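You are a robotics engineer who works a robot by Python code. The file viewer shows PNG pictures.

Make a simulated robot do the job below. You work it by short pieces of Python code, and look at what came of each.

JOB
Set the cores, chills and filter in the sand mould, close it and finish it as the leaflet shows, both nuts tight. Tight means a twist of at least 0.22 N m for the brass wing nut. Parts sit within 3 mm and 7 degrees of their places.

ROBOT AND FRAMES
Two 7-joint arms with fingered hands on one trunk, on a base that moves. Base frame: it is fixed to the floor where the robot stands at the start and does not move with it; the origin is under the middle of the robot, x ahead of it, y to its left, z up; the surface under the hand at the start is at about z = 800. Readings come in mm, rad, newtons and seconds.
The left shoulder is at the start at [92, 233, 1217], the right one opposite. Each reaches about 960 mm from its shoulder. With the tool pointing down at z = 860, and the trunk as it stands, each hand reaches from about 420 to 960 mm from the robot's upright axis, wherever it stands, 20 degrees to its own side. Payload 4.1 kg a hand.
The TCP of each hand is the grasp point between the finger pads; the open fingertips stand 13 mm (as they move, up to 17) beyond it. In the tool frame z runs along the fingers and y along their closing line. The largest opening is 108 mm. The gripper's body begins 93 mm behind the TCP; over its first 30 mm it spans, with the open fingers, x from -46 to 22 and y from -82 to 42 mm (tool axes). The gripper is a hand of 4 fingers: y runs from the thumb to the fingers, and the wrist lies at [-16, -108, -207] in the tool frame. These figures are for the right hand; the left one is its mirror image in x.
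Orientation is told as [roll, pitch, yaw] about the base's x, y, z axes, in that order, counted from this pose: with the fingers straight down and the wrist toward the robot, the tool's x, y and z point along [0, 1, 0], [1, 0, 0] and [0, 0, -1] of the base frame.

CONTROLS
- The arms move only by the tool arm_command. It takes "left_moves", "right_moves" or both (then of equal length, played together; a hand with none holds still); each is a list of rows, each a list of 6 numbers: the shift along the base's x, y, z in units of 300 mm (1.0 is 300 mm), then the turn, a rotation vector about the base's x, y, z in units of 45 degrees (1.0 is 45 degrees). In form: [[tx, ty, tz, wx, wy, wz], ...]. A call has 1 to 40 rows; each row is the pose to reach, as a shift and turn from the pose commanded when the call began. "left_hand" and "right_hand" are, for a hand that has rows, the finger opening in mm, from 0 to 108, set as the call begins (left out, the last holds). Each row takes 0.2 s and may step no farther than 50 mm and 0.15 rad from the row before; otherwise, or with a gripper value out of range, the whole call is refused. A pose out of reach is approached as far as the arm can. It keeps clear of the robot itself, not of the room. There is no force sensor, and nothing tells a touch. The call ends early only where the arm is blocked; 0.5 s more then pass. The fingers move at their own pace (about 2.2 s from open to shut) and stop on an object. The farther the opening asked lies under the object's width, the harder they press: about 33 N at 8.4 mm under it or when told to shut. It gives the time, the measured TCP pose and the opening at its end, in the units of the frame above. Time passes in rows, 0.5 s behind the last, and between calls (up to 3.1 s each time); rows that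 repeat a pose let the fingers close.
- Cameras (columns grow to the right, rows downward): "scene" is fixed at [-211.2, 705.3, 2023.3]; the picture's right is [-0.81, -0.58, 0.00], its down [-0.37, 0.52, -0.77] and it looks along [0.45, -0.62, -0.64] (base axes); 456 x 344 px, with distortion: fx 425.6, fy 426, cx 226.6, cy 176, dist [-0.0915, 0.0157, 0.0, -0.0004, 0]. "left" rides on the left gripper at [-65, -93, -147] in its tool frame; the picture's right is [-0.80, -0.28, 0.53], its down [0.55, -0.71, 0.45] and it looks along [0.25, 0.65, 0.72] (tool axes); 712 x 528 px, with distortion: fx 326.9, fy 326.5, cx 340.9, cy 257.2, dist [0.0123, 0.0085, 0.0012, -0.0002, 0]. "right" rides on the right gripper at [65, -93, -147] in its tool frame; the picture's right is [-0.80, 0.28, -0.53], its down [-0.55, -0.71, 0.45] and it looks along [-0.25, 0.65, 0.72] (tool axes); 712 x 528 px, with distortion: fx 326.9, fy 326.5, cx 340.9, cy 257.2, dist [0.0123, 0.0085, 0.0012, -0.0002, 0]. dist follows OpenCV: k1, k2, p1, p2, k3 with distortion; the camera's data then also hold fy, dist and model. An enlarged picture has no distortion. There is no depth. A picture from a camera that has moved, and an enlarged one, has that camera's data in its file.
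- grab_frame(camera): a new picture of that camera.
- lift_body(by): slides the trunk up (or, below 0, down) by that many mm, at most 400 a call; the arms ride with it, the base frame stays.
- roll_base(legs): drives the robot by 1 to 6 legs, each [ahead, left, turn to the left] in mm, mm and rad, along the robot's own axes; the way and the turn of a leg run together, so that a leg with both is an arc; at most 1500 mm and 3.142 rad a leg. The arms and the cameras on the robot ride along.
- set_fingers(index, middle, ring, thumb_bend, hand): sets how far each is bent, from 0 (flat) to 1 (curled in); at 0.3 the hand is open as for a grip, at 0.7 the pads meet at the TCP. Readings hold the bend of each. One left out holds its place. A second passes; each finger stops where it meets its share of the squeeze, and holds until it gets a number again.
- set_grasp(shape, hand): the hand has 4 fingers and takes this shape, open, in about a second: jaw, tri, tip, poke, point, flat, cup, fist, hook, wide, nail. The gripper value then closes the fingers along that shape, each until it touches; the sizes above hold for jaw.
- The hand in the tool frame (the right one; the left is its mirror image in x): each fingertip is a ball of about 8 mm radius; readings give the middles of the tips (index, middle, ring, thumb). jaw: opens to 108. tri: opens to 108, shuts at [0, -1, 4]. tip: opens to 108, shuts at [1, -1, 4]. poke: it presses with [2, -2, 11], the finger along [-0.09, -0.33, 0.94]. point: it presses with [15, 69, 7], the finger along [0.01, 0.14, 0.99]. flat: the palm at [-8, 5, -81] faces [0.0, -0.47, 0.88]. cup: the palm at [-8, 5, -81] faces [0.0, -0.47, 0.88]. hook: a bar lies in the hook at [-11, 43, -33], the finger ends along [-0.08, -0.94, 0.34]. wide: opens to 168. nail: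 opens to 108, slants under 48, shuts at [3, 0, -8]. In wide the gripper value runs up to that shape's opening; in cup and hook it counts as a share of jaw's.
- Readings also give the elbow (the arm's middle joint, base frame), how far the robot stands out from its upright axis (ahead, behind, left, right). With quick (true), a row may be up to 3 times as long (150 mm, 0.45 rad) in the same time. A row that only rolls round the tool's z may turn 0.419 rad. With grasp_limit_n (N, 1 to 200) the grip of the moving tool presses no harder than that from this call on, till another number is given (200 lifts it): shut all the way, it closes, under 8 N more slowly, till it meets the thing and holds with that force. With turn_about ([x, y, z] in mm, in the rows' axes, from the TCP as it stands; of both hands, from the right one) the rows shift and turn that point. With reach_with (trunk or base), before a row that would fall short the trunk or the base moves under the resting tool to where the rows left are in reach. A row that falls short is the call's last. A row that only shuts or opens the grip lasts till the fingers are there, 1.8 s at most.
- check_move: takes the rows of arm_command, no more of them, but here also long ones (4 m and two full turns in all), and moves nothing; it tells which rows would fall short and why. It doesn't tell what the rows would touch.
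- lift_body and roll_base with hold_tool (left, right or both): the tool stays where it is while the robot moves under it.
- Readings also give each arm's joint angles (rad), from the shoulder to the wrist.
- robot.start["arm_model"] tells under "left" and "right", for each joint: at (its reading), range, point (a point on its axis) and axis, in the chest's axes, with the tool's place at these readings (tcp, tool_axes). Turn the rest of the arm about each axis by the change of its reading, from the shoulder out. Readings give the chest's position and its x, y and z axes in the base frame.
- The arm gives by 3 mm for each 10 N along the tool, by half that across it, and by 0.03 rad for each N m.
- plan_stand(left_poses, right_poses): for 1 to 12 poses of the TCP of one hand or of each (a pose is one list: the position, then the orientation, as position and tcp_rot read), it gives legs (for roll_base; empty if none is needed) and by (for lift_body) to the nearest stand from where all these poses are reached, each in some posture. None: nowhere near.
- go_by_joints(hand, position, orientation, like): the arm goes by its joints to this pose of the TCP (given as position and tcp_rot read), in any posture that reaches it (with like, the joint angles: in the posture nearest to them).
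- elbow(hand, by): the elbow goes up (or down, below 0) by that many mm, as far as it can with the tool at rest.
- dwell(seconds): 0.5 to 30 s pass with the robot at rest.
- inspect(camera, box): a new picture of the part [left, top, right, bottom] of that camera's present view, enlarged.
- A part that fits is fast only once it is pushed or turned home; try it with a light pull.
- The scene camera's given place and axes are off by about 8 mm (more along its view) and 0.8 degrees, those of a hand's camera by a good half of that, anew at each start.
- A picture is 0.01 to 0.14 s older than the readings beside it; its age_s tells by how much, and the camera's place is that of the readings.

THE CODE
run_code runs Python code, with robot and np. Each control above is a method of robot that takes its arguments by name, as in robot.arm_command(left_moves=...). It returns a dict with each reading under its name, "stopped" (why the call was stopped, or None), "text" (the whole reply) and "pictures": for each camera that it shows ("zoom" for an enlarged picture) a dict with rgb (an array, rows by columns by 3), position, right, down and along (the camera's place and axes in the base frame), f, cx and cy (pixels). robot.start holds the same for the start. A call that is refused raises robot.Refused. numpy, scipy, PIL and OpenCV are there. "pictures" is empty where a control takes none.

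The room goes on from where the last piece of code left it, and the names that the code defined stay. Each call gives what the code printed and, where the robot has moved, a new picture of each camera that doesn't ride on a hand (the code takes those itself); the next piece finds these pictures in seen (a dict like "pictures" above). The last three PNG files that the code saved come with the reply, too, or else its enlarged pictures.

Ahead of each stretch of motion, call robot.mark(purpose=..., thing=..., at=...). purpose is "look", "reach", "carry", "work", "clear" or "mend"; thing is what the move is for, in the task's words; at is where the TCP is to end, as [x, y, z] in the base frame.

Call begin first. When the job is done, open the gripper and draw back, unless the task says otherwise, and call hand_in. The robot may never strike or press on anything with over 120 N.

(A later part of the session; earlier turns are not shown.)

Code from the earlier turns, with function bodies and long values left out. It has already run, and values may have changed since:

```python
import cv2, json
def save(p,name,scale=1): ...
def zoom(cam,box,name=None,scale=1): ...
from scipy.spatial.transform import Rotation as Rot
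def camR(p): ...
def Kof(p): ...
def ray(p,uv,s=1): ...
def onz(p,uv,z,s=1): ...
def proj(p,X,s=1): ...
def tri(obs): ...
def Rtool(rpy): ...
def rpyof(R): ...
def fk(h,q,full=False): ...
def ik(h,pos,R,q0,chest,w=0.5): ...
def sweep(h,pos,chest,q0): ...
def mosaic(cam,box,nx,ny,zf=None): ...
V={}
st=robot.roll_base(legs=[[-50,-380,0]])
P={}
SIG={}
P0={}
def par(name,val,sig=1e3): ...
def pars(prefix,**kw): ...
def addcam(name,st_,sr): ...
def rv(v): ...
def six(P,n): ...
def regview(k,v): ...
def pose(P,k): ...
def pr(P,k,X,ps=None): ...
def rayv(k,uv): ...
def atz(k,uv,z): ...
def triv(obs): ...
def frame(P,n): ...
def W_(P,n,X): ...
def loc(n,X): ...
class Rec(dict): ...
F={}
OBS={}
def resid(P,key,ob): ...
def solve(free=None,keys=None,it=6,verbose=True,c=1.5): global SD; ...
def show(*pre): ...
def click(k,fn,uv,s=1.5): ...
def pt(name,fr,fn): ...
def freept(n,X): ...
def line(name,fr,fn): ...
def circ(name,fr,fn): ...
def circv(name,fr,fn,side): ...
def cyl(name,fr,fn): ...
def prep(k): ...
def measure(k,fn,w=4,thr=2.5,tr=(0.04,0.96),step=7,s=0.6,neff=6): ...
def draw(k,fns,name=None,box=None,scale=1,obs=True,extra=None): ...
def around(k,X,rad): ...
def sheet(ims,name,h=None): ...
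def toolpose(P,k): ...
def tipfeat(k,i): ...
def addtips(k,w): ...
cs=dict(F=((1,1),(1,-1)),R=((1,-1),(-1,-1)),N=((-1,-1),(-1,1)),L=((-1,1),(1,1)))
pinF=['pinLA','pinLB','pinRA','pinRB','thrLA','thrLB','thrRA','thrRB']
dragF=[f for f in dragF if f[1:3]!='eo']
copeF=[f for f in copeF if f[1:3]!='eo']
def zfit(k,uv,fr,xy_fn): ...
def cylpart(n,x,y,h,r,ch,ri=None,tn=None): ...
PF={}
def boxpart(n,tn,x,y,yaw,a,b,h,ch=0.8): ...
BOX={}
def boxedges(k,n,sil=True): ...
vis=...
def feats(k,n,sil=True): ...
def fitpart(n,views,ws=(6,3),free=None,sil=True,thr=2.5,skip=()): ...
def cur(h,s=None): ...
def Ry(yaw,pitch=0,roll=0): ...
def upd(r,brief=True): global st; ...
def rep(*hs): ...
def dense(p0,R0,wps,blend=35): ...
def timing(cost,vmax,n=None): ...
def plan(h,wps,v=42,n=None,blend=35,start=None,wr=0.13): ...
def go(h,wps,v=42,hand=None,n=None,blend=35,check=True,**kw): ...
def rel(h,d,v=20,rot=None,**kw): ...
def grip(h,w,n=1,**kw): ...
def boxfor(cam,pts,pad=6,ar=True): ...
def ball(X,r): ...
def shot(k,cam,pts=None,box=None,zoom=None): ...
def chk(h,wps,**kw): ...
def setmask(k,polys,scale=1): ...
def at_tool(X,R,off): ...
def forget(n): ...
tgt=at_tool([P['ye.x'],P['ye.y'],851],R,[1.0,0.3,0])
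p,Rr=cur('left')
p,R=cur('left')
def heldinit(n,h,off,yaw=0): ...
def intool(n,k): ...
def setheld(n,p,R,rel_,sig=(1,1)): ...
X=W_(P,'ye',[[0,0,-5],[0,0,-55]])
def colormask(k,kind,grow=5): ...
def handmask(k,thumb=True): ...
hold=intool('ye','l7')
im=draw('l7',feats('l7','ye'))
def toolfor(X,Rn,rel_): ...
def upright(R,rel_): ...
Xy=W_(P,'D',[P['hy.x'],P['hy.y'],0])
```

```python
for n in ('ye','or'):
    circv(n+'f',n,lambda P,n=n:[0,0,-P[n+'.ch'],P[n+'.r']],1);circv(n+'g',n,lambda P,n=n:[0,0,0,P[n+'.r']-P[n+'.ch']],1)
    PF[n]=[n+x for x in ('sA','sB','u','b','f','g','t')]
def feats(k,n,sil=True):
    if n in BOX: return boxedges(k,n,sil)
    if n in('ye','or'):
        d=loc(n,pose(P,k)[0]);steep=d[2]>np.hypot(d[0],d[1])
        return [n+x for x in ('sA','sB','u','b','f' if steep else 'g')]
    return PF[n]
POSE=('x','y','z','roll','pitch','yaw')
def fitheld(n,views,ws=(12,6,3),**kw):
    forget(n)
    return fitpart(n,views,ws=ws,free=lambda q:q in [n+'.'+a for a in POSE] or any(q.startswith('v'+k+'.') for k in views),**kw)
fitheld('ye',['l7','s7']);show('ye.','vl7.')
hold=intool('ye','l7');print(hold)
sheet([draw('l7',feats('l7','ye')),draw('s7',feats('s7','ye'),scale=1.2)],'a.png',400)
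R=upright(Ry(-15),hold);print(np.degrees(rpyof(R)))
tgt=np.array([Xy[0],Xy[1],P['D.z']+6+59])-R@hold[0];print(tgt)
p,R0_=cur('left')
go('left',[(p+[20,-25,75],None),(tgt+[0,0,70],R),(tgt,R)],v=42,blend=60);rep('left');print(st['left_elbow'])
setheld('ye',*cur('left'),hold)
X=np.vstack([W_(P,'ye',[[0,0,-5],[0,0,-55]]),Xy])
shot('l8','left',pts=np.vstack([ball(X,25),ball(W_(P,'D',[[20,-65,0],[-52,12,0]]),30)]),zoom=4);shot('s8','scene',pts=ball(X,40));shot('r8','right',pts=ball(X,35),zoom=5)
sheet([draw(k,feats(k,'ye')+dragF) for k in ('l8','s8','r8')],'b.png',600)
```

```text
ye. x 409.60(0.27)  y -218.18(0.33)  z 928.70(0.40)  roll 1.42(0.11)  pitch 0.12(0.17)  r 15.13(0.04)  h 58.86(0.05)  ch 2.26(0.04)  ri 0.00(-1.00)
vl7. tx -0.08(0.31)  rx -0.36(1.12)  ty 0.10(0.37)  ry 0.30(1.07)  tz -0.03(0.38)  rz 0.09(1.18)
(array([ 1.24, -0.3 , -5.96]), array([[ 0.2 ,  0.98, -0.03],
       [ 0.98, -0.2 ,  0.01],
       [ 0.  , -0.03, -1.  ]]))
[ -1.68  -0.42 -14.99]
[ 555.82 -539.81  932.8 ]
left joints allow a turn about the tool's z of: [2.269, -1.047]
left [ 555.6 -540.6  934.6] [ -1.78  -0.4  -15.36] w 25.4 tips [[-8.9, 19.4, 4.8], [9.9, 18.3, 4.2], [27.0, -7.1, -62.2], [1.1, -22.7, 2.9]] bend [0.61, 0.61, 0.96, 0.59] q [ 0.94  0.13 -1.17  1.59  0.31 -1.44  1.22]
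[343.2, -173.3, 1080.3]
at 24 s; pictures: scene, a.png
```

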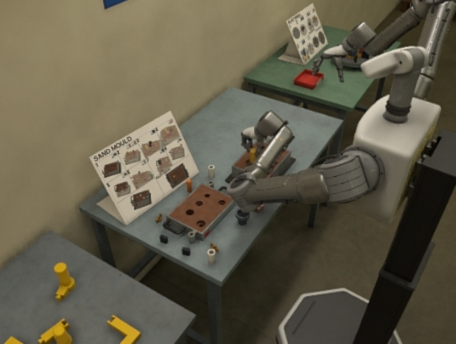

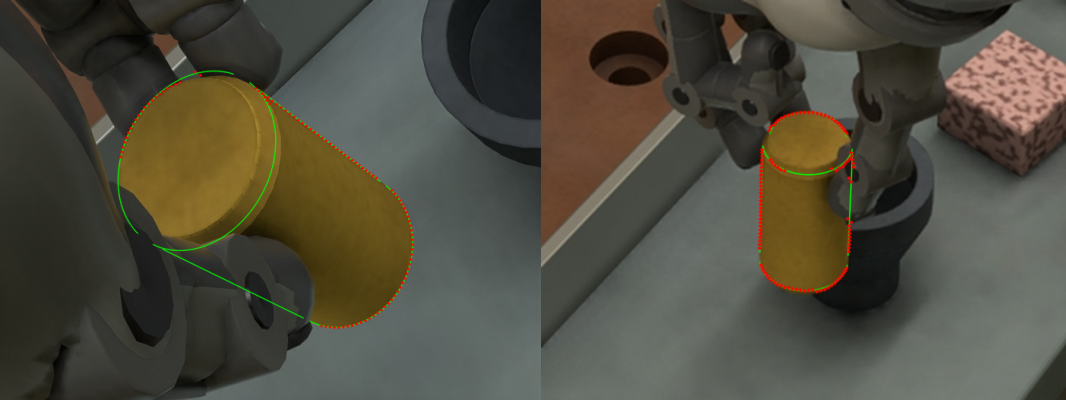

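View /workdir/runs/start0/b.png

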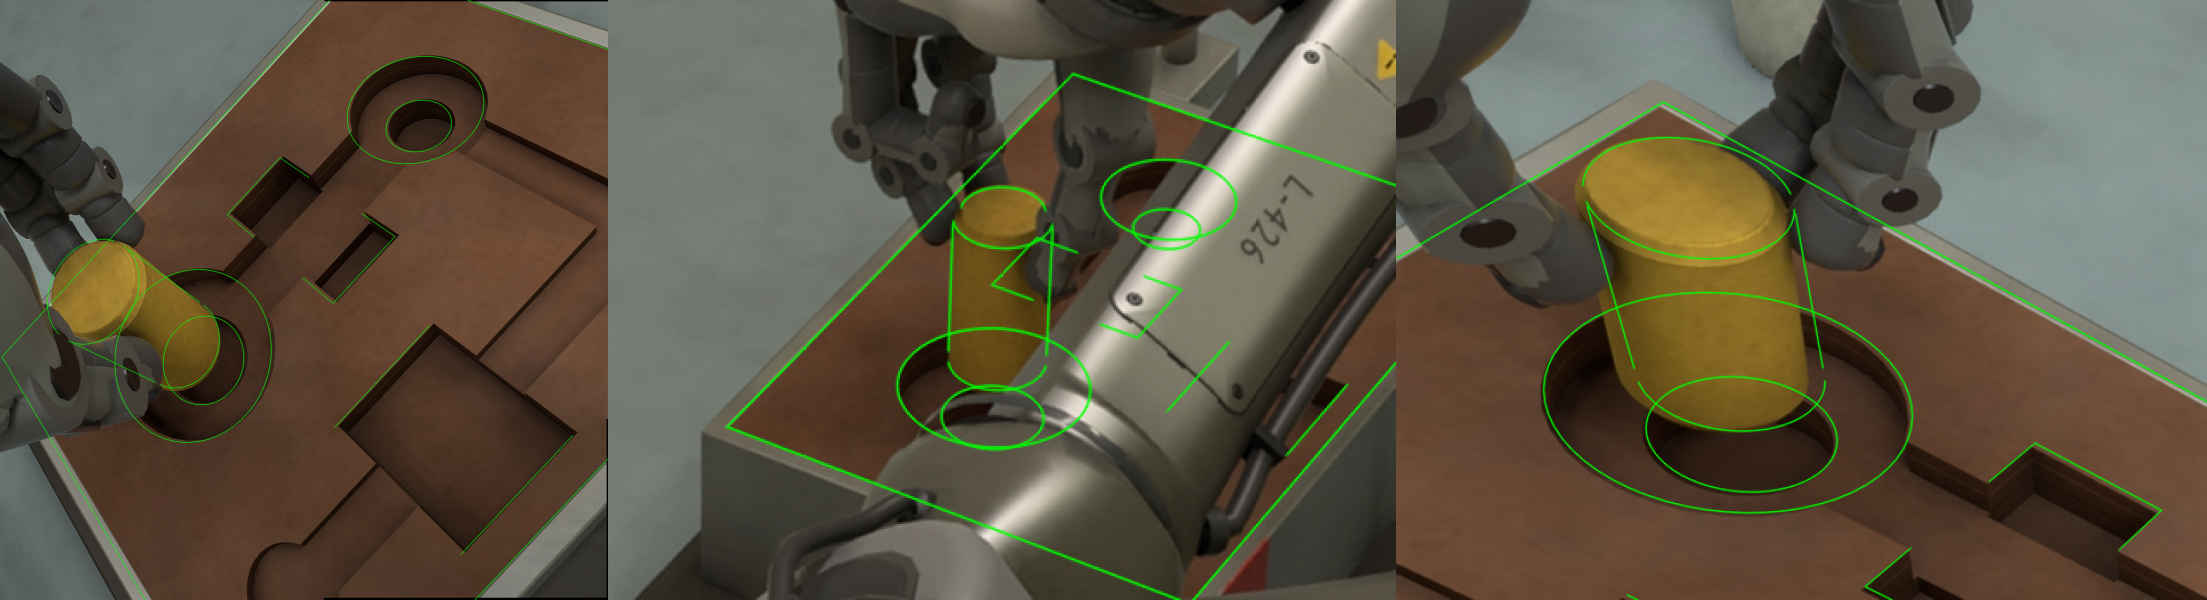

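```python
_sheet=sheet
def sheet(ims,name,h=None):
    h=h or max(i.shape[0] for i in ims);wtot=sum(i.shape[1]/i.shape[0] for i in ims);_sheet(ims,name,int(min(h,1700/wtot)))
P['k1.a']=P['k2.a']=7.6;P['k1.x']=38.75;P['k2.x']=1.8
for q in ('k1.a','k2.a'): P0[q]=7.6;SIG[q]=0.05
def maskpart(k,n,grow=4):
    """blank where part n stands in view k"""
    prep(k);ps=pose(P,k)
    pts=np.vstack([pr(P,k,F[f](P,np.linspace(0,1,20),ps[0]),ps) for f in (PF[n] if n not in BOX else [n+a+c for a in 'tb' for c in 'FRNL'])])
    m=np.zeros_like(V[k]['ok']);cv2.fillConvexPoly(m,cv2.convexHull(pts.astype(np.int32)),1)
    V[k]['ok']&=1-cv2.dilate(m,np.ones((2*grow+1,2*grow+1),np.uint8))
def resetmask(k):
    for q in ('lin','ok'): V[k].pop(q,None)
    if V[k]['cam']!='scene': handmask(k)
def locate(k,fns,hide=(),ws=(8,4,2.5),thr=2.5):
    resetmask(k)
    for n in hide: maskpart(k,n,10)
    for w in ws:
        keys=[(k,fn) for fn in fns if measure(k,fn,w=w,thr=thr)]
        solve(free=lambda q:q.startswith('v'+k+'.'),keys=keys,it=3,verbose=False)
    resetmask(k)
    r=np.concatenate([resid(P,q,OBS[q]) for q in keys]);print(k,'edges',len(r),'med',round(float(np.median(np.abs(r))),2),six(P,'v'+k)[0],six(P,'v'+k)[1]*1e3)
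    return keys
def fitheld(n,views,ws=(12,6,3),**kw):
    forget(n)
    for w in ws:
        keys=fitpart(n,views,ws=(w,),free=lambda q:q in [n+'.'+a for a in POSE],**kw)
    solve(free=lambda q:q in [n+'.'+a for a in POSE] or any(q.startswith('v'+k+'.') for k in views),keys=[q for q in OBS if q[0] in views],it=3,verbose=False)
    r=np.concatenate([resid(P,q,OBS[q]) for q in keys]);print(n,'edges',len(r),'med',round(float(np.median(np.abs(r))),2))
locate('l8',dragF,['ye']);locate('r8',dragF,['ye'])
setheld('ye',*toolpose(P,'l8'),hold,sig=(1.5,2))
fitheld('ye',['l8','r8','s8'],ws=(16,8,4,3))
def report(n,h,fr='D'):
    o,Rn=frame(P,n);print(n,'top',loc(fr,o),'bottom',loc(fr,o-Rn[:,2]*h),'tilt',round(P[n+'.roll'],2),round(P[n+'.pitch'],2),'yaw',round(P.get(n+'.yaw',0)-P[fr+'.yaw'],2),'sd',[round(SD.get(n+'.'+a,0),2) for a in POSE])
report('ye',59);print(P['hy.x'],P['hy.y'],intool('ye','l8')[0])
sheet([draw(k,feats(k,'ye')+['pye','pyE'],box=around(k,W_(P,'ye',[0,0,-40]),50)) for k in ('l8','s8','r8')],'b.png',560)
```

```text
l8 edges 467 med 0.74 [0.36 1.28 0.95] [-0.1   0.84 -0.15]
r8 edges 164 med 0.24 [-0.17 -0.84  0.86] [ 0.94 -1.23 -0.47]
ye edges 317 med 0.87
ye top [18.76 49.   68.21] bottom [19.02 51.05  9.25] tilt 2.01 -0.12 yaw -3.77 sd [np.float64(0.09), np.float64(0.06), np.float64(0.08), np.float64(0.09), np.float64(0.11), 0]
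20.19882084409743 50.01813583144683 [ 0.2  -2.17 -6.3 ]
at 24 s; pictures: b.png
```

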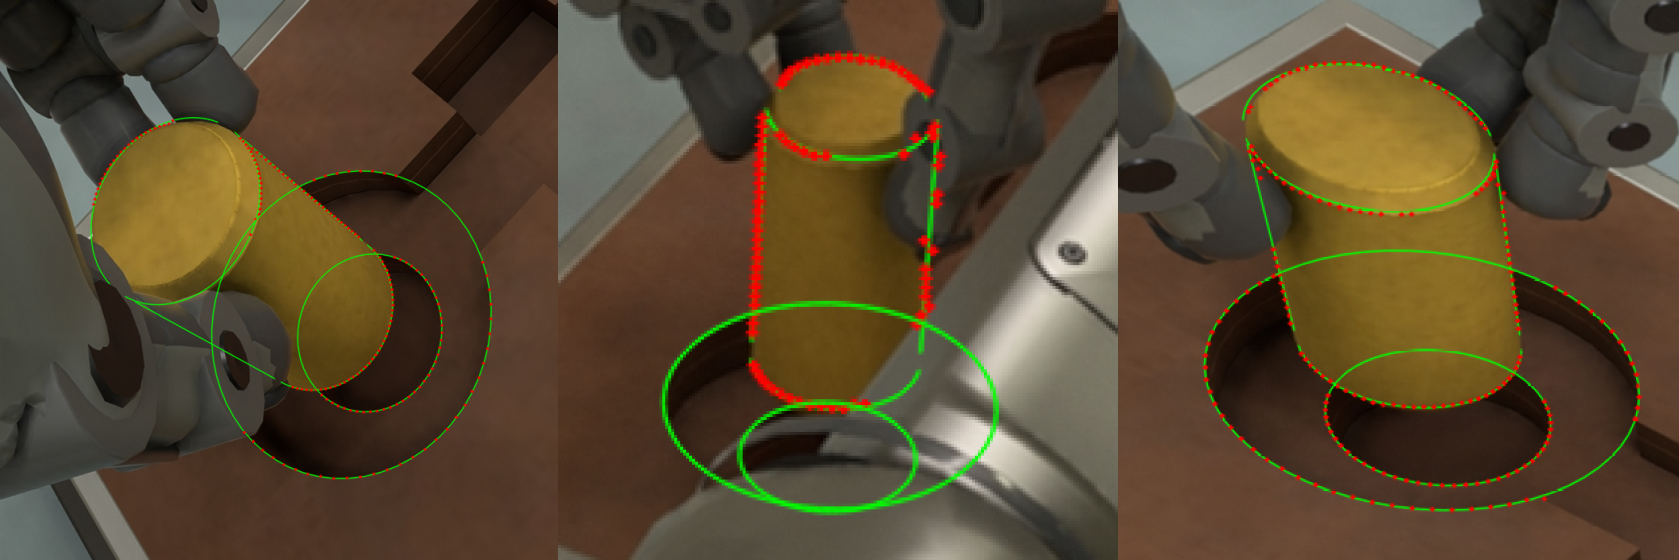

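```python
solve(it=3);show('left.','right.','D.','vl8.');report('ye',59)
def movepart(h,n,k,hgt,target,fr='D',yaw=None,v=12,then=None,fixtilt=True,**kw):
    """bring the bottom middle of the held part n (as fitted) to target (frame fr), upright; a relative move"""
    o,Rn=frame(P,n);bot=o-Rn[:,2]*hgt;pt_,Rt=toolpose(P,k)
    if yaw is None:
        zc=Rn[:,2];ax=np.cross(zc,[0,0,1]);dR=rv(ax/max(np.linalg.norm(ax),1e-9)*np.arcsin(np.linalg.norm(ax)))
    else: dR=rv([0,0,np.radians(P[fr+'.yaw']+yaw)])@Rn.T
    if not fixtilt: dR=rv([0,0,Rot.from_matrix(dR).as_rotvec()[2]])
    T=W_(P,fr,target);d=T+dR@(pt_-bot)-pt_;p,R=cur(h)
    print('shift',d,'turn',np.degrees(Rot.from_matrix(dR).as_rotvec()))
    wps=[(p+d,dR@R)]
    if then is not None: wps.append((p+d+[0,0,then],dR@R))
    return go(h,wps,v=v,blend=3,check=False,**kw)
hold=intool('ye','l8')
movepart('left','ye','l8',59,[P['hy.x'],P['hy.y'],-8]);rep('left')
def look(n,h,tag,hgt,fns,others,extra_pts=None,sig=(1.5,2),ws=(12,6,3),rad=24,hide=(),show_=(),skip=()):
    global hold
    setheld(n,*cur(h),hold);X=W_(P,n,[[0,0,-3],[0,0,-hgt-6]]);vs=[]
    for cam in [h]+list(others):
        k=cam[0]+tag;pts=ball(X,rad if cam==h else rad+10)
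        if extra_pts is not None and cam!='scene': pts=np.vstack([pts,extra_pts])
        shot(k,cam,pts=pts,zoom=4 if cam==h else 5);vs.append(k)
        if cam!='scene': locate(k,fns,[n]+list(hide))
    setheld(n,*toolpose(P,vs[0]),hold,sig=sig);fitheld(n,vs,ws=ws,skip=skip);hold=intool(n,vs[0]);print('in tool',hold[0])
    sheet([draw(k,feats(k,n)+list(show_),box=around(k,W_(P,n,[0,0,-hgt*.65]),rad*2)) for k in vs],'b.png',520)
    return vs
look('ye','left','9',59,dragF,['right'],extra_pts=ball(W_(P,'D',[[20,-10,0],[-40,12,0]]),25),show_=['pye']);report('ye',59)
```

```text
n 6724 median |r| 0.389 90% 1.37
left. tx 2.51(0.23)  rx -7.38(0.83)  ty 0.92(0.26)  ry -11.99(0.79)  tz -1.62(0.51)  rz 1.38(0.79)
right. tx 3.37(0.29)  rx 5.77(0.93)  ty -2.96(0.27)  ry -0.16(0.90)  tz 0.07(0.64)  rz 8.44(0.89)
D. x 539.34(0.48)  y -589.59(0.25)  z 873.24(0.42)  yaw 3.75(0.05)
vl8. tx 0.17(0.29)  rx -0.10(0.76)  ty 1.17(0.28)  ry 0.57(0.84)  tz 0.88(0.26)  rz -0.14(0.71)
ye top [18.79 49.05 68.27] bottom [19.06 51.04  9.31] tilt 1.95 -0.14 yaw -3.75 sd [np.float64(0.46), np.float64(0.25), np.float64(0.42), np.float64(0.09), np.float64(0.12), 0]
shift [  1.38   0.83 -17.24] turn [-1.95  0.14  0.  ]
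left joints allow a turn about the tool's z of: [2.269, -1.047]
left [ 556.7 -539.8  915.3] [ -3.27  -0.74 -15.24] w 25.3 tips [[-8.9, 19.4, 4.8], [9.9, 18.3, 4.2], [27.0, -7.1, -62.2], [1.1, -22.7, 2.9]] bend [0.61, 0.61, 0.96, 0.59] q [ 0.91  0.14 -1.17  1.57  0.29 -1.38  1.23]
l9 edges 288 med 0.43 [0.7  1.06 0.47] [-0.06  0.56  0.43]
r9 edges 232 med 0.21 [ 0.24 -0.75  0.3 ] [ 0.7  -0.46  0.09]
ye edges 285 med 0.67
in tool [ 0.42 -2.05 -5.92]
ye top [19.55 49.99 50.41] bottom [20.12 50.49 -8.58] tilt 0.52 -0.52 yaw -3.75 sd [np.float64(0.1), np.float64(0.07), np.float64(0.15), np.float64(0.09), np.float64(0.09), 0]
at 25 s; pictures: scene, b.png
```

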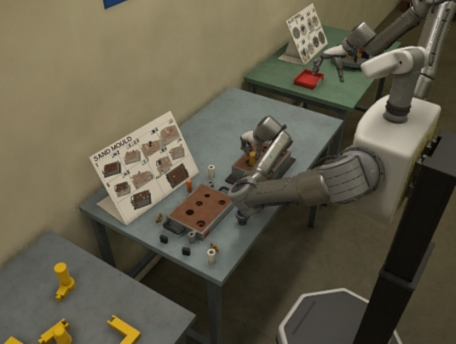

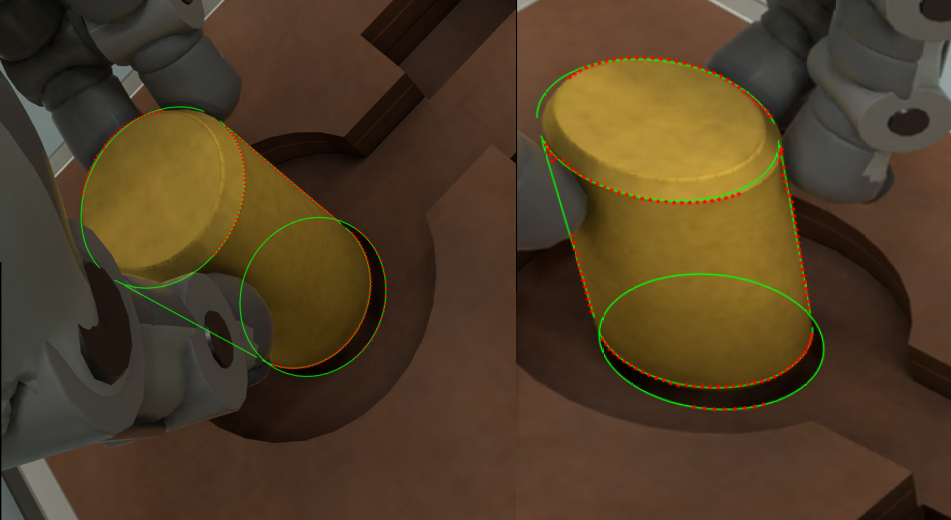

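```python
rel('left',[0.2,-0.3,-18.2],v=6,check=False);rep('left')
look('ye','left','10',59,dragF,['right'],extra_pts=ball(W_(P,'D',[[20,-10,0],[-40,12,0]]),25),show_=['pye'],skip=('b',));report('ye',59)
```

```text
left joints allow a turn about the tool's z of: [2.094, -1.047]
left [ 557.7 -539.3  898.4] [ -3.27  -0.74 -15.36] w 25.3 tips [[-9.3, 18.6, 4.5], [8.6, 19.1, 3.4], [27.0, -7.1, -62.2], [1.1, -22.7, 2.9]] bend [0.62, 0.62, 0.96, 0.59] q [ 0.89  0.13 -1.19  1.53  0.27 -1.34  1.23]
l10 edges 269 med 0.47 [0.15 0.65 1.43] [0.32 1.12 0.94]
r10 edges 206 med 0.15 [ 0.02 -0.82  0.44] [ 0.78 -0.66 -0.18]
ye edges 196 med 0.44
in tool [ 0.64 -1.66 -5.77]
ye top [20.74 50.31 32.85] bottom [ 20.79  50.53 -26.15] tilt 0.22 -0.04 yaw -3.75 sd [np.float64(0.1), np.float64(0.06), np.float64(0.16), np.float64(0.12), np.float64(0.17), 0]
at 27 s; pictures: scene, b.png
```

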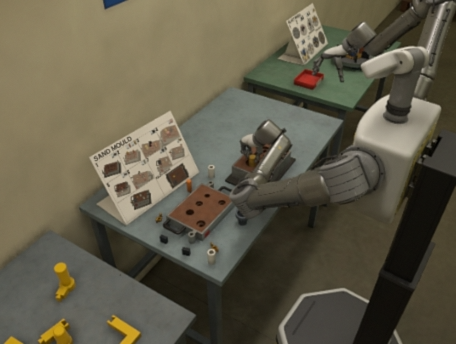

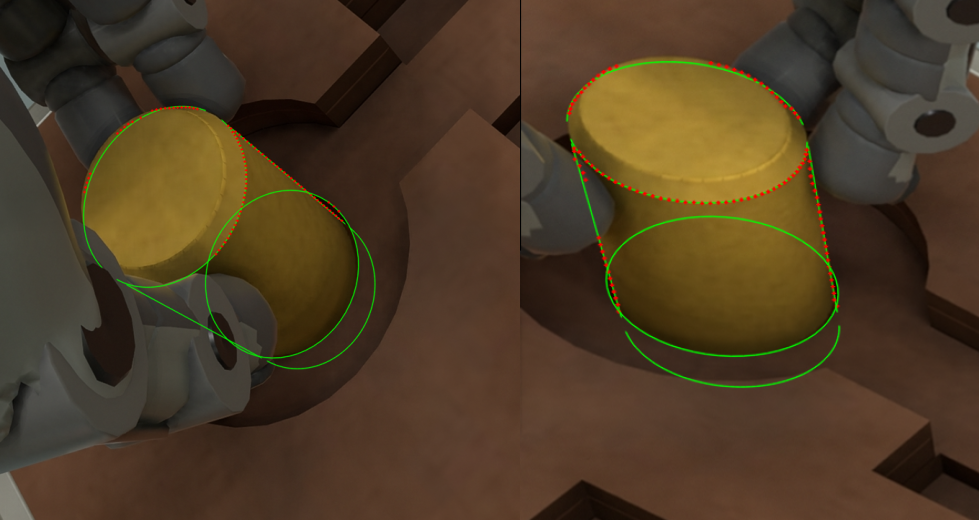

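```python
robot.mark(purpose='clear',thing='yellow core',at=[557,-539,950])
grip('left',40)
R=Ry(-35);tgt=at_tool([P['or.x'],P['or.y'],853],R,[0.7,-0.5,0])
p,R0_=cur('left')
print(chk('left',[(tgt+[0,0,50],R),(tgt,R),([563,-653,960],R),([563,-653,900],R)]))
robot.mark(purpose='reach',thing='orange core',at=tgt.tolist())
go('left',[(p+[0,0,55],R0_),(tgt+[0,0,95],R),(tgt+[0,0,28],R)],v=42,blend=45);rep('left')
X=W_(P,'or',[[0,0,0],[0,0,-59]])
shot('l11','left',pts=np.vstack([ball(X,25),ball(W_(P,'sl1',[0,0,-25]),30),ball(W_(P,'C',[55,-138,0]),20)]),zoom=4)
draw('l11',feats('l11','or')+feats('l11','sl1')+copeF+['bushiR','bushoR'],'a.png',scale=.6)
```

```text
left joints allow a turn about the tool's z of: [2.094, -1.047]
every row is in reach
left joints allow a turn about the tool's z of: [0.873, -1.92]
left [ 713.9 -299.3  879.9] [ -0.46   0.   -35.12] w 38.9 tips [[-9.5, 27.5, 4.7], [9.5, 26.5, 4.0], [27.1, -7.9, -59.0], [1.8, -28.0, 3.1]] bend [0.55, 0.55, 0.95, 0.55] q [ 0.94  0.53 -1.05  1.32  0.87 -0.86  0.36]
at 31 s; pictures: scene, a.png
```

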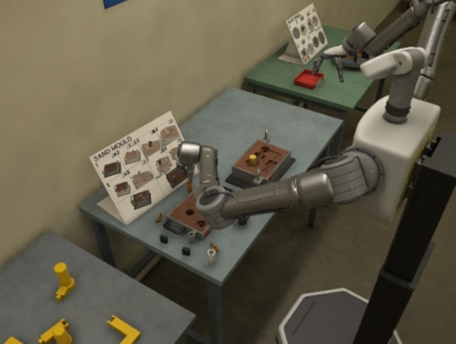

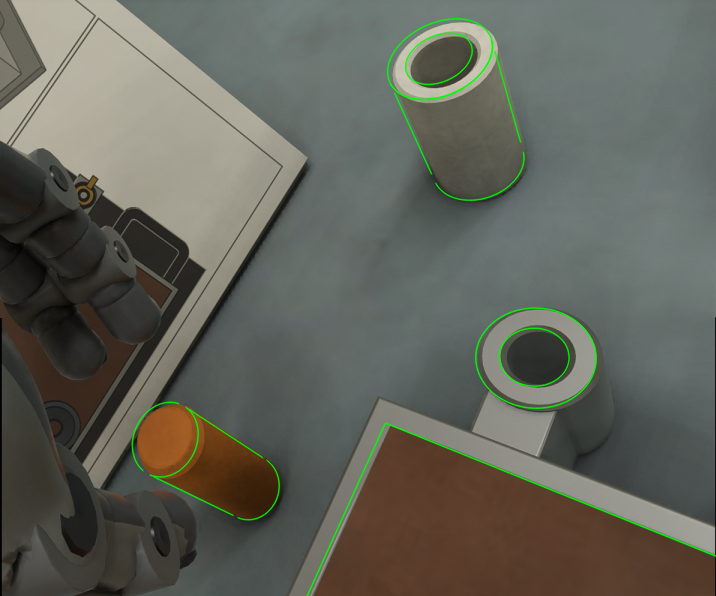

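```python
locate('l11',['CesF','CesR']+feats('l11','or')+feats('l11','sl1'))
def goto(h,k,wps,**kw):
    """way points are true poses; view k tells where the tool truly is now"""
    pt_,Rt=toolpose(P,k);p,R=cur(h)
    return go(h,[(np.array(x,float)+p-pt_,None if r is None else r@Rt.T@R) for x,r in wps],**kw)
print(toolpose(P,'l11')[0],cur('left')[0])
R=Ry(-35);tgt=at_tool([P['or.x'],P['or.y'],852.5],R,[0.6,-0.8,0])
goto('left','l11',[(tgt+[0,0,14],R),(tgt,R)],v=15,blend=5,check=False);rep('left')
grip('left',14.5,grasp_limit_n=12);rep('left')
robot.mark(purpose='carry',thing='orange core',at=[563,-653,900])
p,R=cur('left')
go('left',[(p+[0,0,60],R)],v=25,check=False);rep('left')
for q in ('or.r','or.h','or.ch'): P0[q]=P[q];SIG[q]=0.05
hold=(np.array([0.6,-1.5,-8]),R.T)
setheld('or',*cur('left'),hold,sig=(2,3));X=W_(P,'or',[[0,0,-3],[0,0,-59]])
shot('l12','left',pts=ball(X,20),zoom=4.5);shot('s12','scene',pts=ball(X,30));resetmask('l12')
fitheld('or',['l12','s12'],ws=(14,8,4));hold=intool('or','l12');print(hold);show('or.')
sheet([draw(k,feats(k,'or')) for k in ('l12','s12')],'b.png',500)
```

```text
l11 edges 253 med 0.53 [ 0.66 -0.03 -0.35] [ 0.78 -0.43  1.49]
[ 714.7  -299.22  880.47] [ 713.9 -299.3  879.9]
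left joints allow a turn about the tool's z of: [0.698, -1.745]
left [ 717.6 -299.5  854. ] [  0.    -0.06 -35.07] w 38.9 tips [[-9.5, 27.5, 4.7], [9.5, 26.5, 4.0], [27.1, -7.9, -59.0], [1.8, -28.0, 3.1]] bend [0.55, 0.55, 0.95, 0.55] q [ 0.92  0.49 -1.06  1.25  0.84 -0.8   0.34]
left joints allow a turn about the tool's z of: [0.698, -1.745]
left [ 717.6 -299.   853.9] [  0.11  -0.06 -35.07] w 16.4 tips [[-8.7, 13.2, 3.6], [9.1, 14.3, 3.0], [27.4, -5.8, -62.8], [-0.6, -15.9, 3.1]] bend [0.66, 0.66, 0.96, 0.63] q [ 0.92  0.49 -1.06  1.25  0.84 -0.8   0.34]
left joints allow a turn about the tool's z of: [1.047, -1.92]
left [ 716.9 -299.9  913.7] [  0.11  -0.17 -35.07] w 14.8 tips [[-9.9, 13.3, 4.8], [9.9, 13.1, 4.3], [27.0, -7.5, -62.9], [1.5, -17.2, 2.6]] bend [0.66, 0.66, 0.97, 0.62] q [ 0.98  0.56 -1.05  1.37  0.88 -0.9   0.39]
or edges 175 med 0.85
(array([ 0.74, -0.57, -6.24]), array([[ 0.57,  0.82,  0.01],
       [ 0.82, -0.57,  0.04],
       [ 0.03, -0.02, -1.  ]]))
or. x 716.65(0.42)  y -299.31(0.40)  z 920.69(0.46)  roll 1.00(0.13)  pitch 1.69(0.24)  r 10.15(0.04)  h 59.18(0.23)  ch 2.47(0.07)  ri 0.00(-1.00)
at 35 s; pictures: scene, b.png
```

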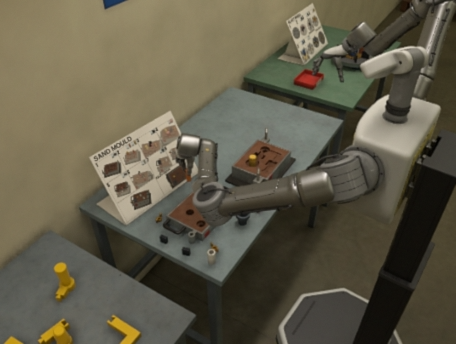

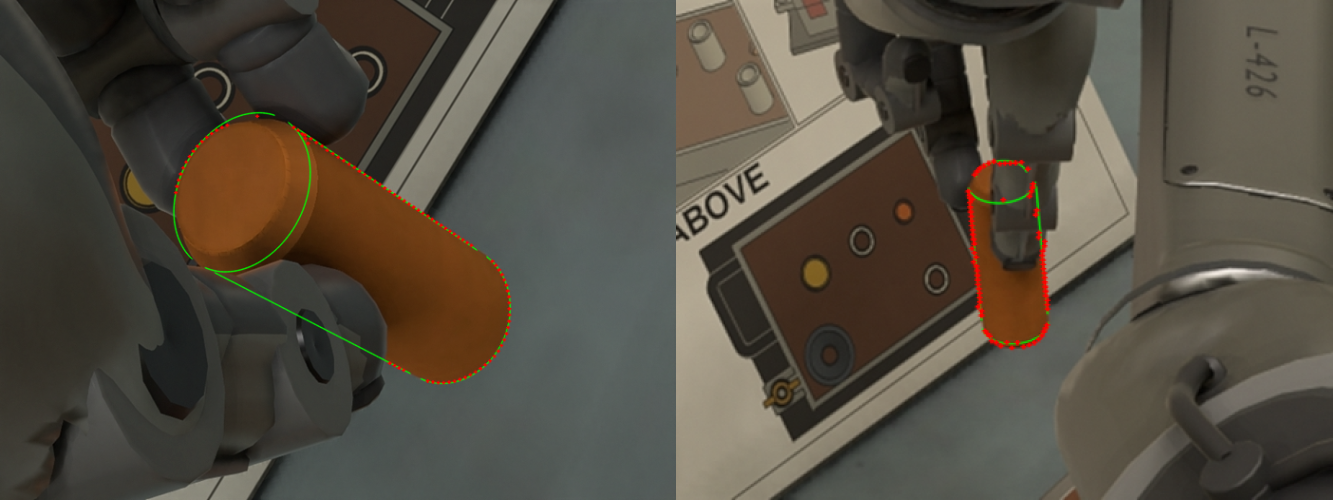

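```python
Xo=W_(P,'D',[P['ho.x'],P['ho.y'],0])
R=upright(Ry(-35),hold);tgt=np.array([Xo[0],Xo[1],P['D.z']+3+59])-R@hold[0]
p,R0_=cur('left')
go('left',[(p+[-10,-30,70],None),(tgt+[0,0,60],R),(tgt,R)],v=42,blend=50);rep('left')
ex=ball(W_(P,'D',[[20,-30,0],[-40,-20,0],[55,-110,0]]),20)
look('or','left','13',59,[f for f in dragF if f!='pye']+pinF[2:4],['right'],extra_pts=ex,show_=['poe'],rad=20,hide=['ye'],ws=(16,8,4,3));report('or',59);print(P['ho.x'],P['ho.y'])
```

```text
left joints allow a turn about the tool's z of: [1.222, -0.698]
left [ 563.8 -653.3  928.8] [  0.57  -1.83 -35.29] w 13.6 tips [[-9.9, 13.3, 4.8], [9.9, 13.1, 4.3], [26.0, -6.2, -60.6], [1.5, -18.7, 3.5]] bend [0.66, 0.66, 0.96, 0.63] q [ 1.16 -0.02 -1.33  1.27  0.52 -1.09  1.04]
l13 edges 244 med 0.4 [0.07 0.43 1.58] [ 0.26 -0.66 -0.28]
r13 edges 248 med 0.2 [-0.06 -0.3   0.73] [ 0.1  -0.71 -0.68]
or edges 169 med 0.77
in tool [ 0.08 -2.04 -6.16]
or top [ 17.52 -64.13  61.66] bottom [ 20.16 -64.56   2.72] tilt -0.25 -2.58 yaw -3.75 sd [np.float64(0.16), np.float64(0.08), np.float64(0.21), np.float64(0.11), np.float64(0.12), 0]
20.30631940166377 -65.0140520024476
at 39 s; pictures: scene, b.png
```

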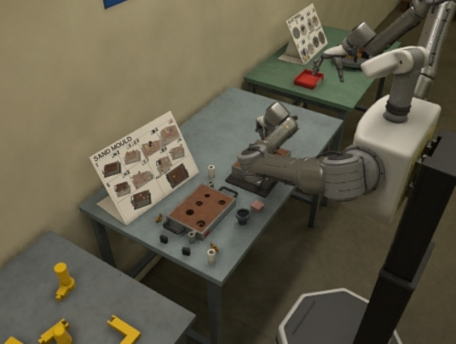

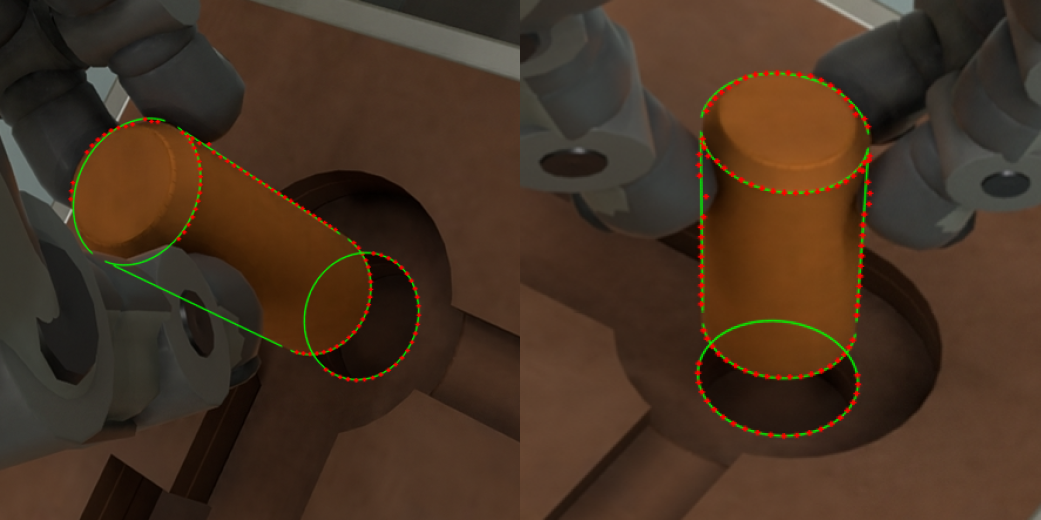

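```python
movepart('left','or','l13',59,[P['ho.x'],P['ho.y'],-9]);rep('left')
look('or','left','14',59,[f for f in dragF if f!='pye']+pinF[2:4],['right'],extra_pts=ex,show_=['poe'],rad=20,hide=['ye']);report('or',59)
```

```text
shift [  2.56  -0.67 -11.74] turn [0.25 2.58 0.  ]
left joints allow a turn about the tool's z of: [1.222, -0.873]
left [ 565.6 -654.9  916.9] [ -0.92   0.17 -34.95] w 13.6 tips [[-9.9, 13.3, 4.8], [9.9, 13.1, 4.3], [26.0, -6.2, -60.6], [1.5, -18.7, 3.5]] bend [0.66, 0.66, 0.96, 0.63] q [ 1.2  -0.02 -1.37  1.22  0.6  -1.04  1.06]
l14 edges 220 med 0.47 [-0.82 -0.2   0.54] [ 0.34  0.08 -0.51]
r14 edges 242 med 0.21 [-0.19 -0.39  0.76] [-0.31 -0.87 -0.53]
or edges 171 med 0.71
in tool [ 0.07 -2.15 -6.05]
or top [ 20.36 -65.2   50.72] bottom [ 20.61 -65.51  -8.28] tilt -0.29 -0.26 yaw -3.75 sd [np.float64(0.14), np.float64(0.07), np.float64(0.21), np.float64(0.11), np.float64(0.11), 0]
at 40 s; pictures: scene, b.png
```

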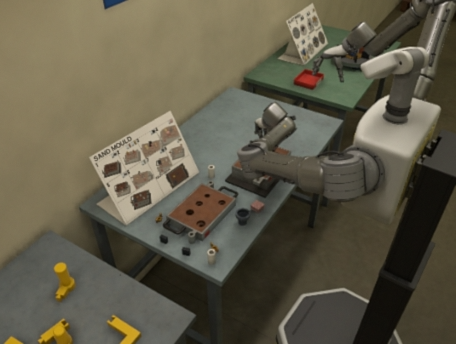

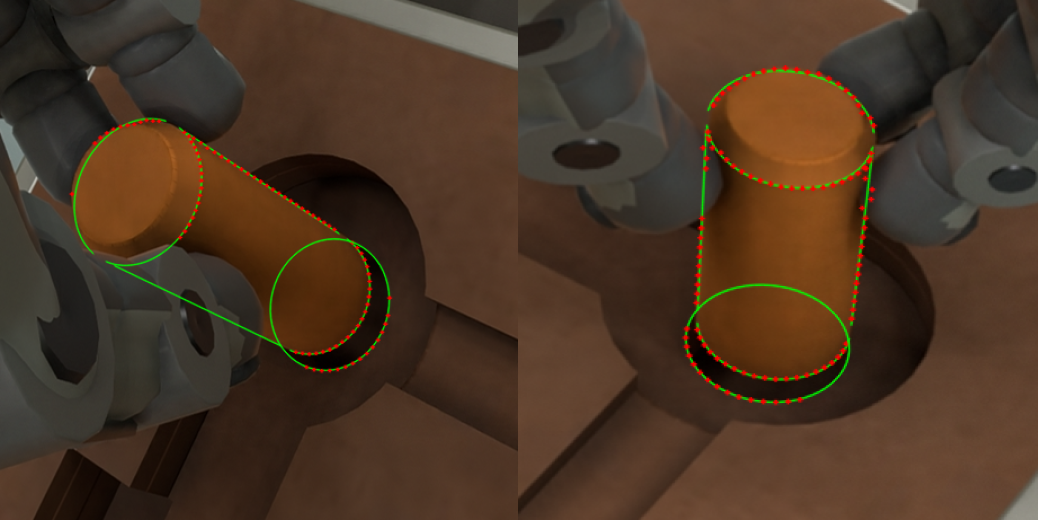

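```python
rel('left',[-0.3,0.4,-18.4],v=6,check=False);rep('left')
look('or','left','15',59,[f for f in dragF if f not in('pye','poe')]+pinF[2:4],['right'],extra_pts=ex,show_=['poe'],rad=20,hide=['ye'],skip=('b',));report('or',59)
```

```text
left joints allow a turn about the tool's z of: [0.698, -0.698]
left [ 565.6 -655.9  898.2] [ -1.03   0.17 -34.95] w 13.7 tips [[-10.3, 12.8, 4.3], [9.9, 13.1, 4.3], [26.0, -6.2, -60.6], [1.5, -18.7, 3.5]] bend [0.66, 0.66, 0.96, 0.63] q [ 1.22 -0.02 -1.45  1.19  0.62 -0.98  1.12]
l15 edges 167 med 0.5 [-0.39  0.11  1.93] [ 0.16 -2.78 -1.24]
r15 edges 196 med 0.29 [-0.08 -0.26  0.7 ] [-0.04 -0.45 -1.15]
or edges 131 med 0.38
in tool [ 0.4  -1.85 -5.69]
or top [ 19.62 -65.97  32.82] bottom [ 20.11 -65.39 -26.17] tilt 0.59 -0.43 yaw -3.75 sd [np.float64(0.14), np.float64(0.06), np.float64(0.21), np.float64(0.13), np.float64(0.27), 0]
at 42 s; pictures: scene, b.png
```

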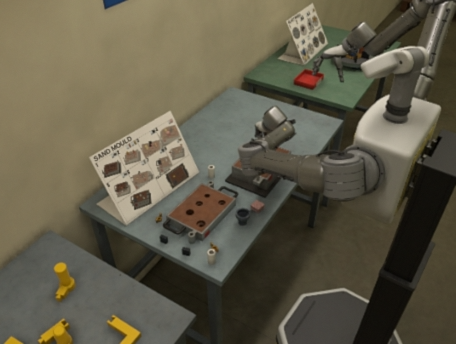

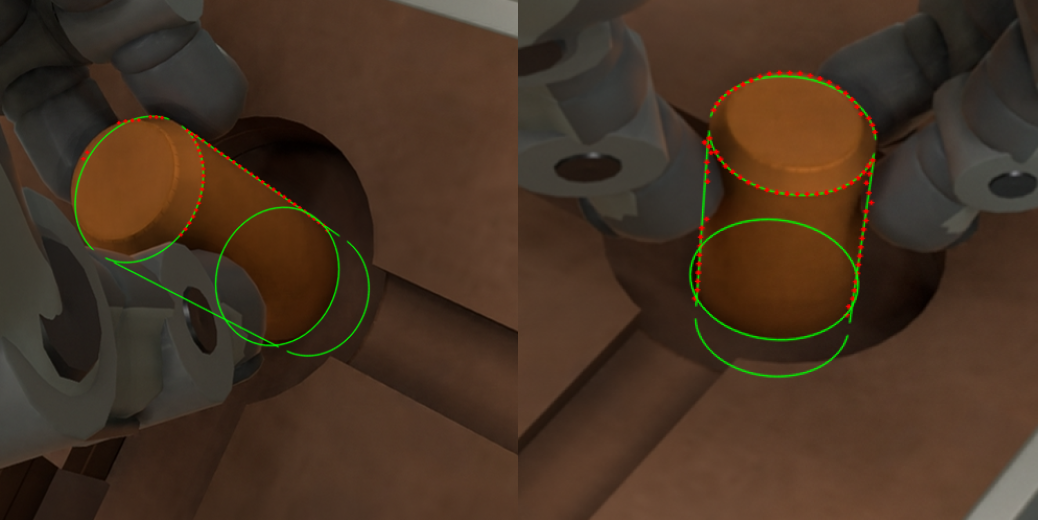

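```python
def rod(name,fr,fn):
    for sg,sn in ((1,'A'),(-1,'B')):
        def f(P,t,o,sg=sg):
            A,B,r=fn(P);A=W_(P,fr,A);B=W_(P,fr,B);u=(B-A)/np.linalg.norm(B-A);d=o-A;d=d-u*(d@u);D=np.linalg.norm(d);d/=D;e=np.cross(u,d)
            return A+np.outer(t,B-A)+r*(d*r/D+sg*e*np.sqrt(1-r*r/D/D))
        f.kind='line';F[name+sn]=f
print(loc('C',triv([('r0',(750,920)),('l1',(1000,738))])[0]),loc('C',triv([('r0',(810,828)),('l1',(918,617))])[0]),loc('C',triv([('r0',(675,1003)),('l1',(1062,862))])[0]))
pars('hd.',y=155,z=-12,r=6,a=-72,b=18)
HF={}
for s_,sg in (('R',1),('L',-1)):
    rod('hb'+s_,'C',lambda P,sg=sg:([sg*(P['hd.a']+14),-sg*P['hd.y'],P['hd.z']],[sg*(P['hd.b']-14),-sg*P['hd.y'],P['hd.z']],P['hd.r']))
    rod('ha'+s_,'C',lambda P,sg=sg:([sg*P['hd.a'],-sg*124,P['hd.z']],[sg*P['hd.a'],-sg*(P['hd.y']-12),P['hd.z']],P['hd.r']))
    rod('hc'+s_,'C',lambda P,sg=sg:([sg*P['hd.b'],-sg*124,P['hd.z']],[sg*P['hd.b'],-sg*(P['hd.y']-12),P['hd.z']],P['hd.r']))
    HF[s_]=[a+s_+b for a in ('hb','ha','hc') for b in 'AB']
A=loc('C',triv([('r0',(750,920)),('l1',(1000,738))])[0]);P['hd.y']=-A[1];P['hd.z']=A[2]
P['hd.b']=loc('C',atz('l1',(860,633),P['C.z']+A[2]))[0];P['hd.a']=loc('C',atz('l1',(1000,895),P['C.z']+A[2]))[0]
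for w in (12,6,3):
    keys=[(k,fn) for k,s_ in (('r0','R'),('l1','R'),('l0','L'),('l2','R'),('s0','L'),('s0','R')) for fn in HF[s_] if measure(k,fn,w=w*(.4 if k[0]=='s' else 1))]
    solve(free=lambda q:q.startswith('hd.'),keys=keys,it=3,verbose=False)
show('hd.')
sheet([draw('l1',HF['R'],box=(780,560,1130,980)),draw('l0',HF['L'],box=(400,720,1000,1220))],'a.png',420)
print('left bar',W_(P,'C',[[-P['hd.a'],P['hd.y'],P['hd.z']],[-P['hd.b'],P['hd.y'],P['hd.z']]]))
show('c1.','c2.')
K1=W_(P,'D',[P['k1.x'],P['k1.y'],11]);K2=W_(P,'D',[P['k2.x'],P['k2.y'],11])
print(chk('left',[([600,-22,900],Ry(-85)),([610,-22,830],Ry(-85)),([590,-300,970],Ry(-40)),(K1+[0,0,60],Ry(3.75)),(K1,Ry(3.75))]))
```

```text
[ -36.33 -155.62   -6.55] [   1.97 -152.75   -9.24] [ -68.5  -152.64   -7.55]
hd. y 154.99(0.03)  z -11.54(0.05)  r 5.68(0.02)  a -69.94(0.03)  b 5.02(0.03)
left bar [[651.83 -64.35 829.5 ]
 [576.9  -66.88 829.5 ]]
c1. x 610.59(0.50)  y -22.12(0.36)  z 832.24(0.44)  yaw 95.34(0.23)  roll 0.00(-1.00)  pitch 0.00(-1.00)
c2. x 505.31(0.49)  y -25.74(0.36)  z 832.08(0.45)  yaw 108.99(0.22)  roll 0.00(-1.00)  pitch 0.00(-1.00)
every row is in reach
at 42 s; pictures: scene, a.png
```

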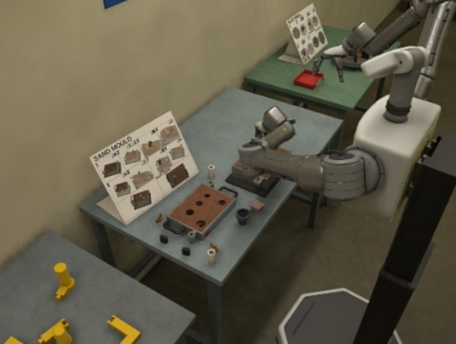

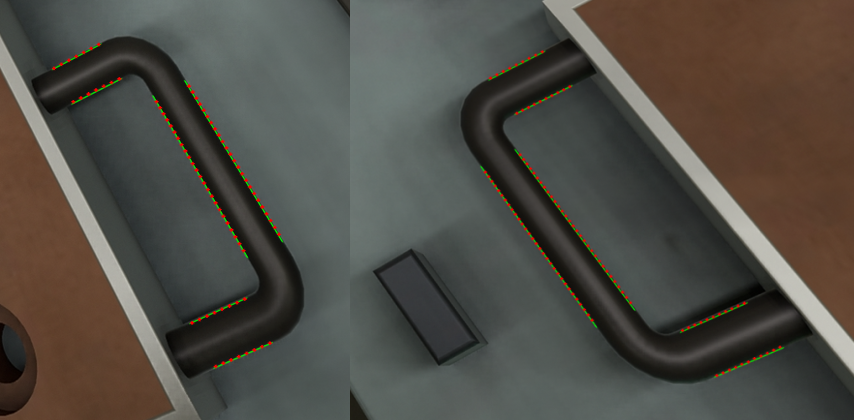

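```python
robot.mark(purpose='clear',thing='orange core',at=[565,-656,950])
grip('left',28)
R=Ry(P['c1.yaw']-180);tgt=at_tool([P['c1.x'],P['c1.y'],830.5],R,[0.3,0,0])
p,R0_=cur('left')
robot.mark(purpose='reach',thing='chill',at=tgt.tolist())
go('left',[(p+[0,0,65],R0_),(tgt+[0,-20,105],R),(tgt+[0,0,60],R),(tgt+[0,0,24],R)],v=45,blend=45);rep('left');print(st['left_elbow'])
shot('l16','left',pts=np.vstack([ball(W_(P,'c1',[0,0,-15]),30),ball(W_(P,'c2',[0,0,-15]),25),ball(W_(P,'C',[-55,138,0]),20),ball(W_(P,'C',[-50,80,0]),25)]),zoom=4)
draw('l16',feats('l16','c1')+feats('l16','c2')+copeF+['bushiL','bushoL']+HF['L'],'a.png',scale=.6)
```

```text
left joints allow a turn about the tool's z of: [0.698, -0.698]
left joints allow a turn about the tool's z of: [0.873, -0.524]
left [608.4 -21.1 856.2] [ -0.11   0.06 -84.86] w 25.5 tips [[-10.2, 22.2, 4.6], [9.1, 22.3, 4.0], [26.7, -7.4, -59.9], [0.9, -21.0, 4.5]] bend [0.59, 0.6, 0.95, 0.61] q [ 0.96  0.99 -1.18  1.17  2.11 -1.05 -1.4 ]
[302.9, 116.2, 1211.4]
at 48 s; pictures: scene, a.png
```

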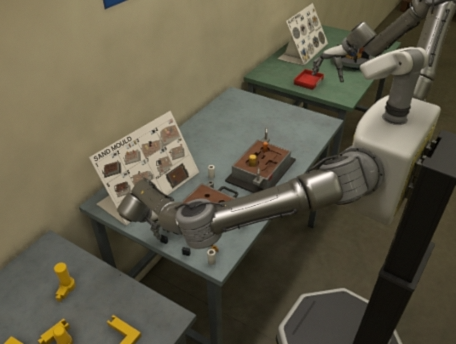

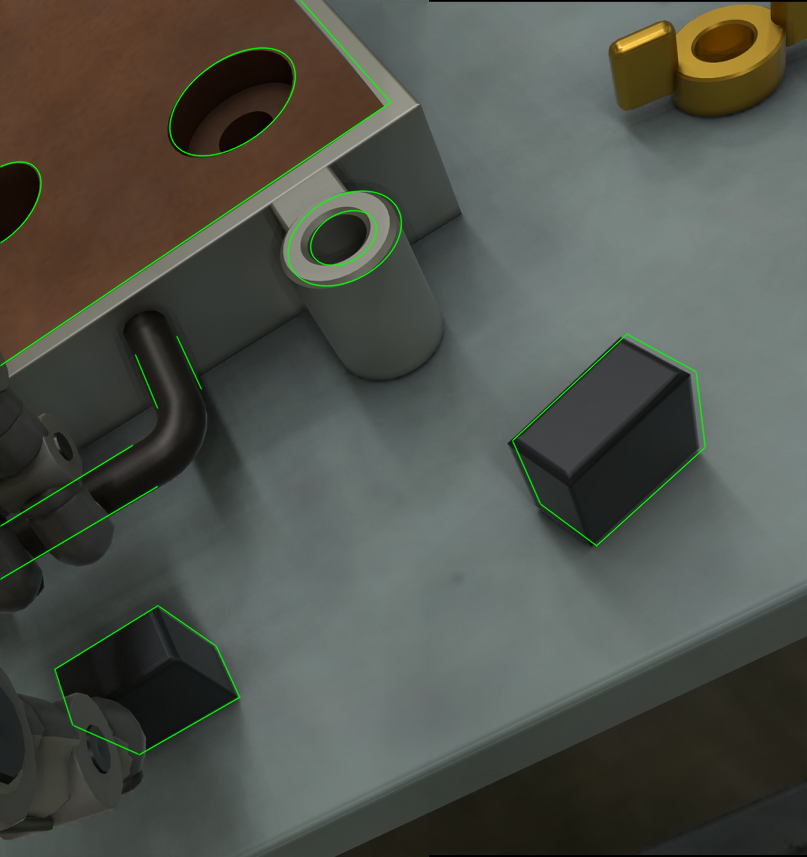

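```python
def boxlines(n,tn):
    def mk(name,fn):
        def f(P,t,o):
            A,B,n1,n2=[np.array(x,float) for x in fn(P)];c=P[tn+'.c'];o0,R=frame(P,n);ol=(o-o0)@R
            u=(B-A)/np.linalg.norm(B-A);d=A-ol;m=np.cross(u,d);m/=np.linalg.norm(m)
            if m@(n1+n2)<0:m=-m
            off=-c*(n2 if m@n1>m@n2 else n1)
            return (A+off+np.outer(t,B-A))@R.T+o0
        f.kind='line';F[name]=f
    nr=dict(F=(1,0,0),R=(0,-1,0),N=(-1,0,0),L=(0,1,0));prev=dict(F='L',R='F',N='R',L='N')
    for cn,(a_,b_) in cs.items():
        mk(n+'t'+cn,lambda P,a=a_,b=b_,cn=cn:([a[0]*P[tn+'.a'],a[1]*P[tn+'.b'],0],[b[0]*P[tn+'.a'],b[1]*P[tn+'.b'],0],nr[cn],(0,0,1)))
        mk(n+'b'+cn,lambda P,a=a_,b=b_,cn=cn:([a[0]*P[tn+'.a'],a[1]*P[tn+'.b'],-P[tn+'.h']],[b[0]*P[tn+'.a'],b[1]*P[tn+'.b'],-P[tn+'.h']],nr[cn],(0,0,-1)))
        mk(n+'v'+cn,lambda P,a=a_,cn=cn:([a[0]*P[tn+'.a'],a[1]*P[tn+'.b'],0],[a[0]*P[tn+'.a'],a[1]*P[tn+'.b'],-P[tn+'.h']],nr[cn],nr[prev[cn]]))
par('ch.c',1.0,.3);par('fl.c',1.0,.3)
boxlines('c1','ch');boxlines('c2','ch');boxlines('fi','fl')
for n in ('ye','or'): forget(n)
for key in [q for q in OBS if q[0] in('l11',) and q[1].startswith('or')]: OBS.pop(key)
locate('l16',['CesL','CesN','hce','hye']+HF['L']+feats('l16','c1')+feats('l16','c2'),ws=(10,5,3))
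measure('l16',tipfeat('l16',0),w=6,tr=(.3,.7),step=4,s=1.5,neff=3)
solve(it=3)
for n in ('c1','c2'): fitpart(n,vis[n]+['l16'],ws=(4,3))
solve(it=3)
show('left.','vl16.','c1.','c2.','ch.','fl.','D.','C.')
sheet([draw('l16',feats('l16',n),box=around('l16',W_(P,n,[0,0,-15]),28)) for n in('c1','c2')],'a.png',400)
```

```text
l16 edges 424 med 1.13 [-0.57  0.09  0.55] [ 0.61  0.17 -1.45]
n 9438 median |r| 0.365 90% 1.38
n 9438 median |r| 0.359 90% 1.42
left. tx 2.39(0.20)  rx -7.89(0.58)  ty 0.62(0.22)  ry -12.02(0.58)  tz -0.85(0.44)  rz 1.21(0.54)
vl16. tx -0.57(0.32)  rx 1.24(0.79)  ty -0.06(0.34)  ry -0.23(0.83)  tz 0.22(0.22)  rz -0.09(0.60)
c1. x 610.98(0.38)  y -22.73(0.30)  z 831.41(0.40)  yaw 95.61(0.20)  roll 0.00(-1.00)  pitch 0.00(-1.00)
c2. x 505.83(0.37)  y -26.38(0.31)  z 831.12(0.40)  yaw 109.35(0.18)  roll 0.00(-1.00)  pitch 0.00(-1.00)
ch. a 7.03(0.03)  b 13.96(0.03)  h 29.77(0.11)  c 0.35(0.08)
fl. a 19.82(0.05)  b 19.88(0.06)  h 23.30(0.18)  c -0.19(0.14)
D. x 540.02(0.35)  y -589.90(0.18)  z 872.45(0.38)  yaw 3.76(0.03)
C. x 587.80(0.34)  y -222.15(0.23)  z 840.20(0.39)  yaw 1.93(0.04)
at 48 s; pictures: a.png
```

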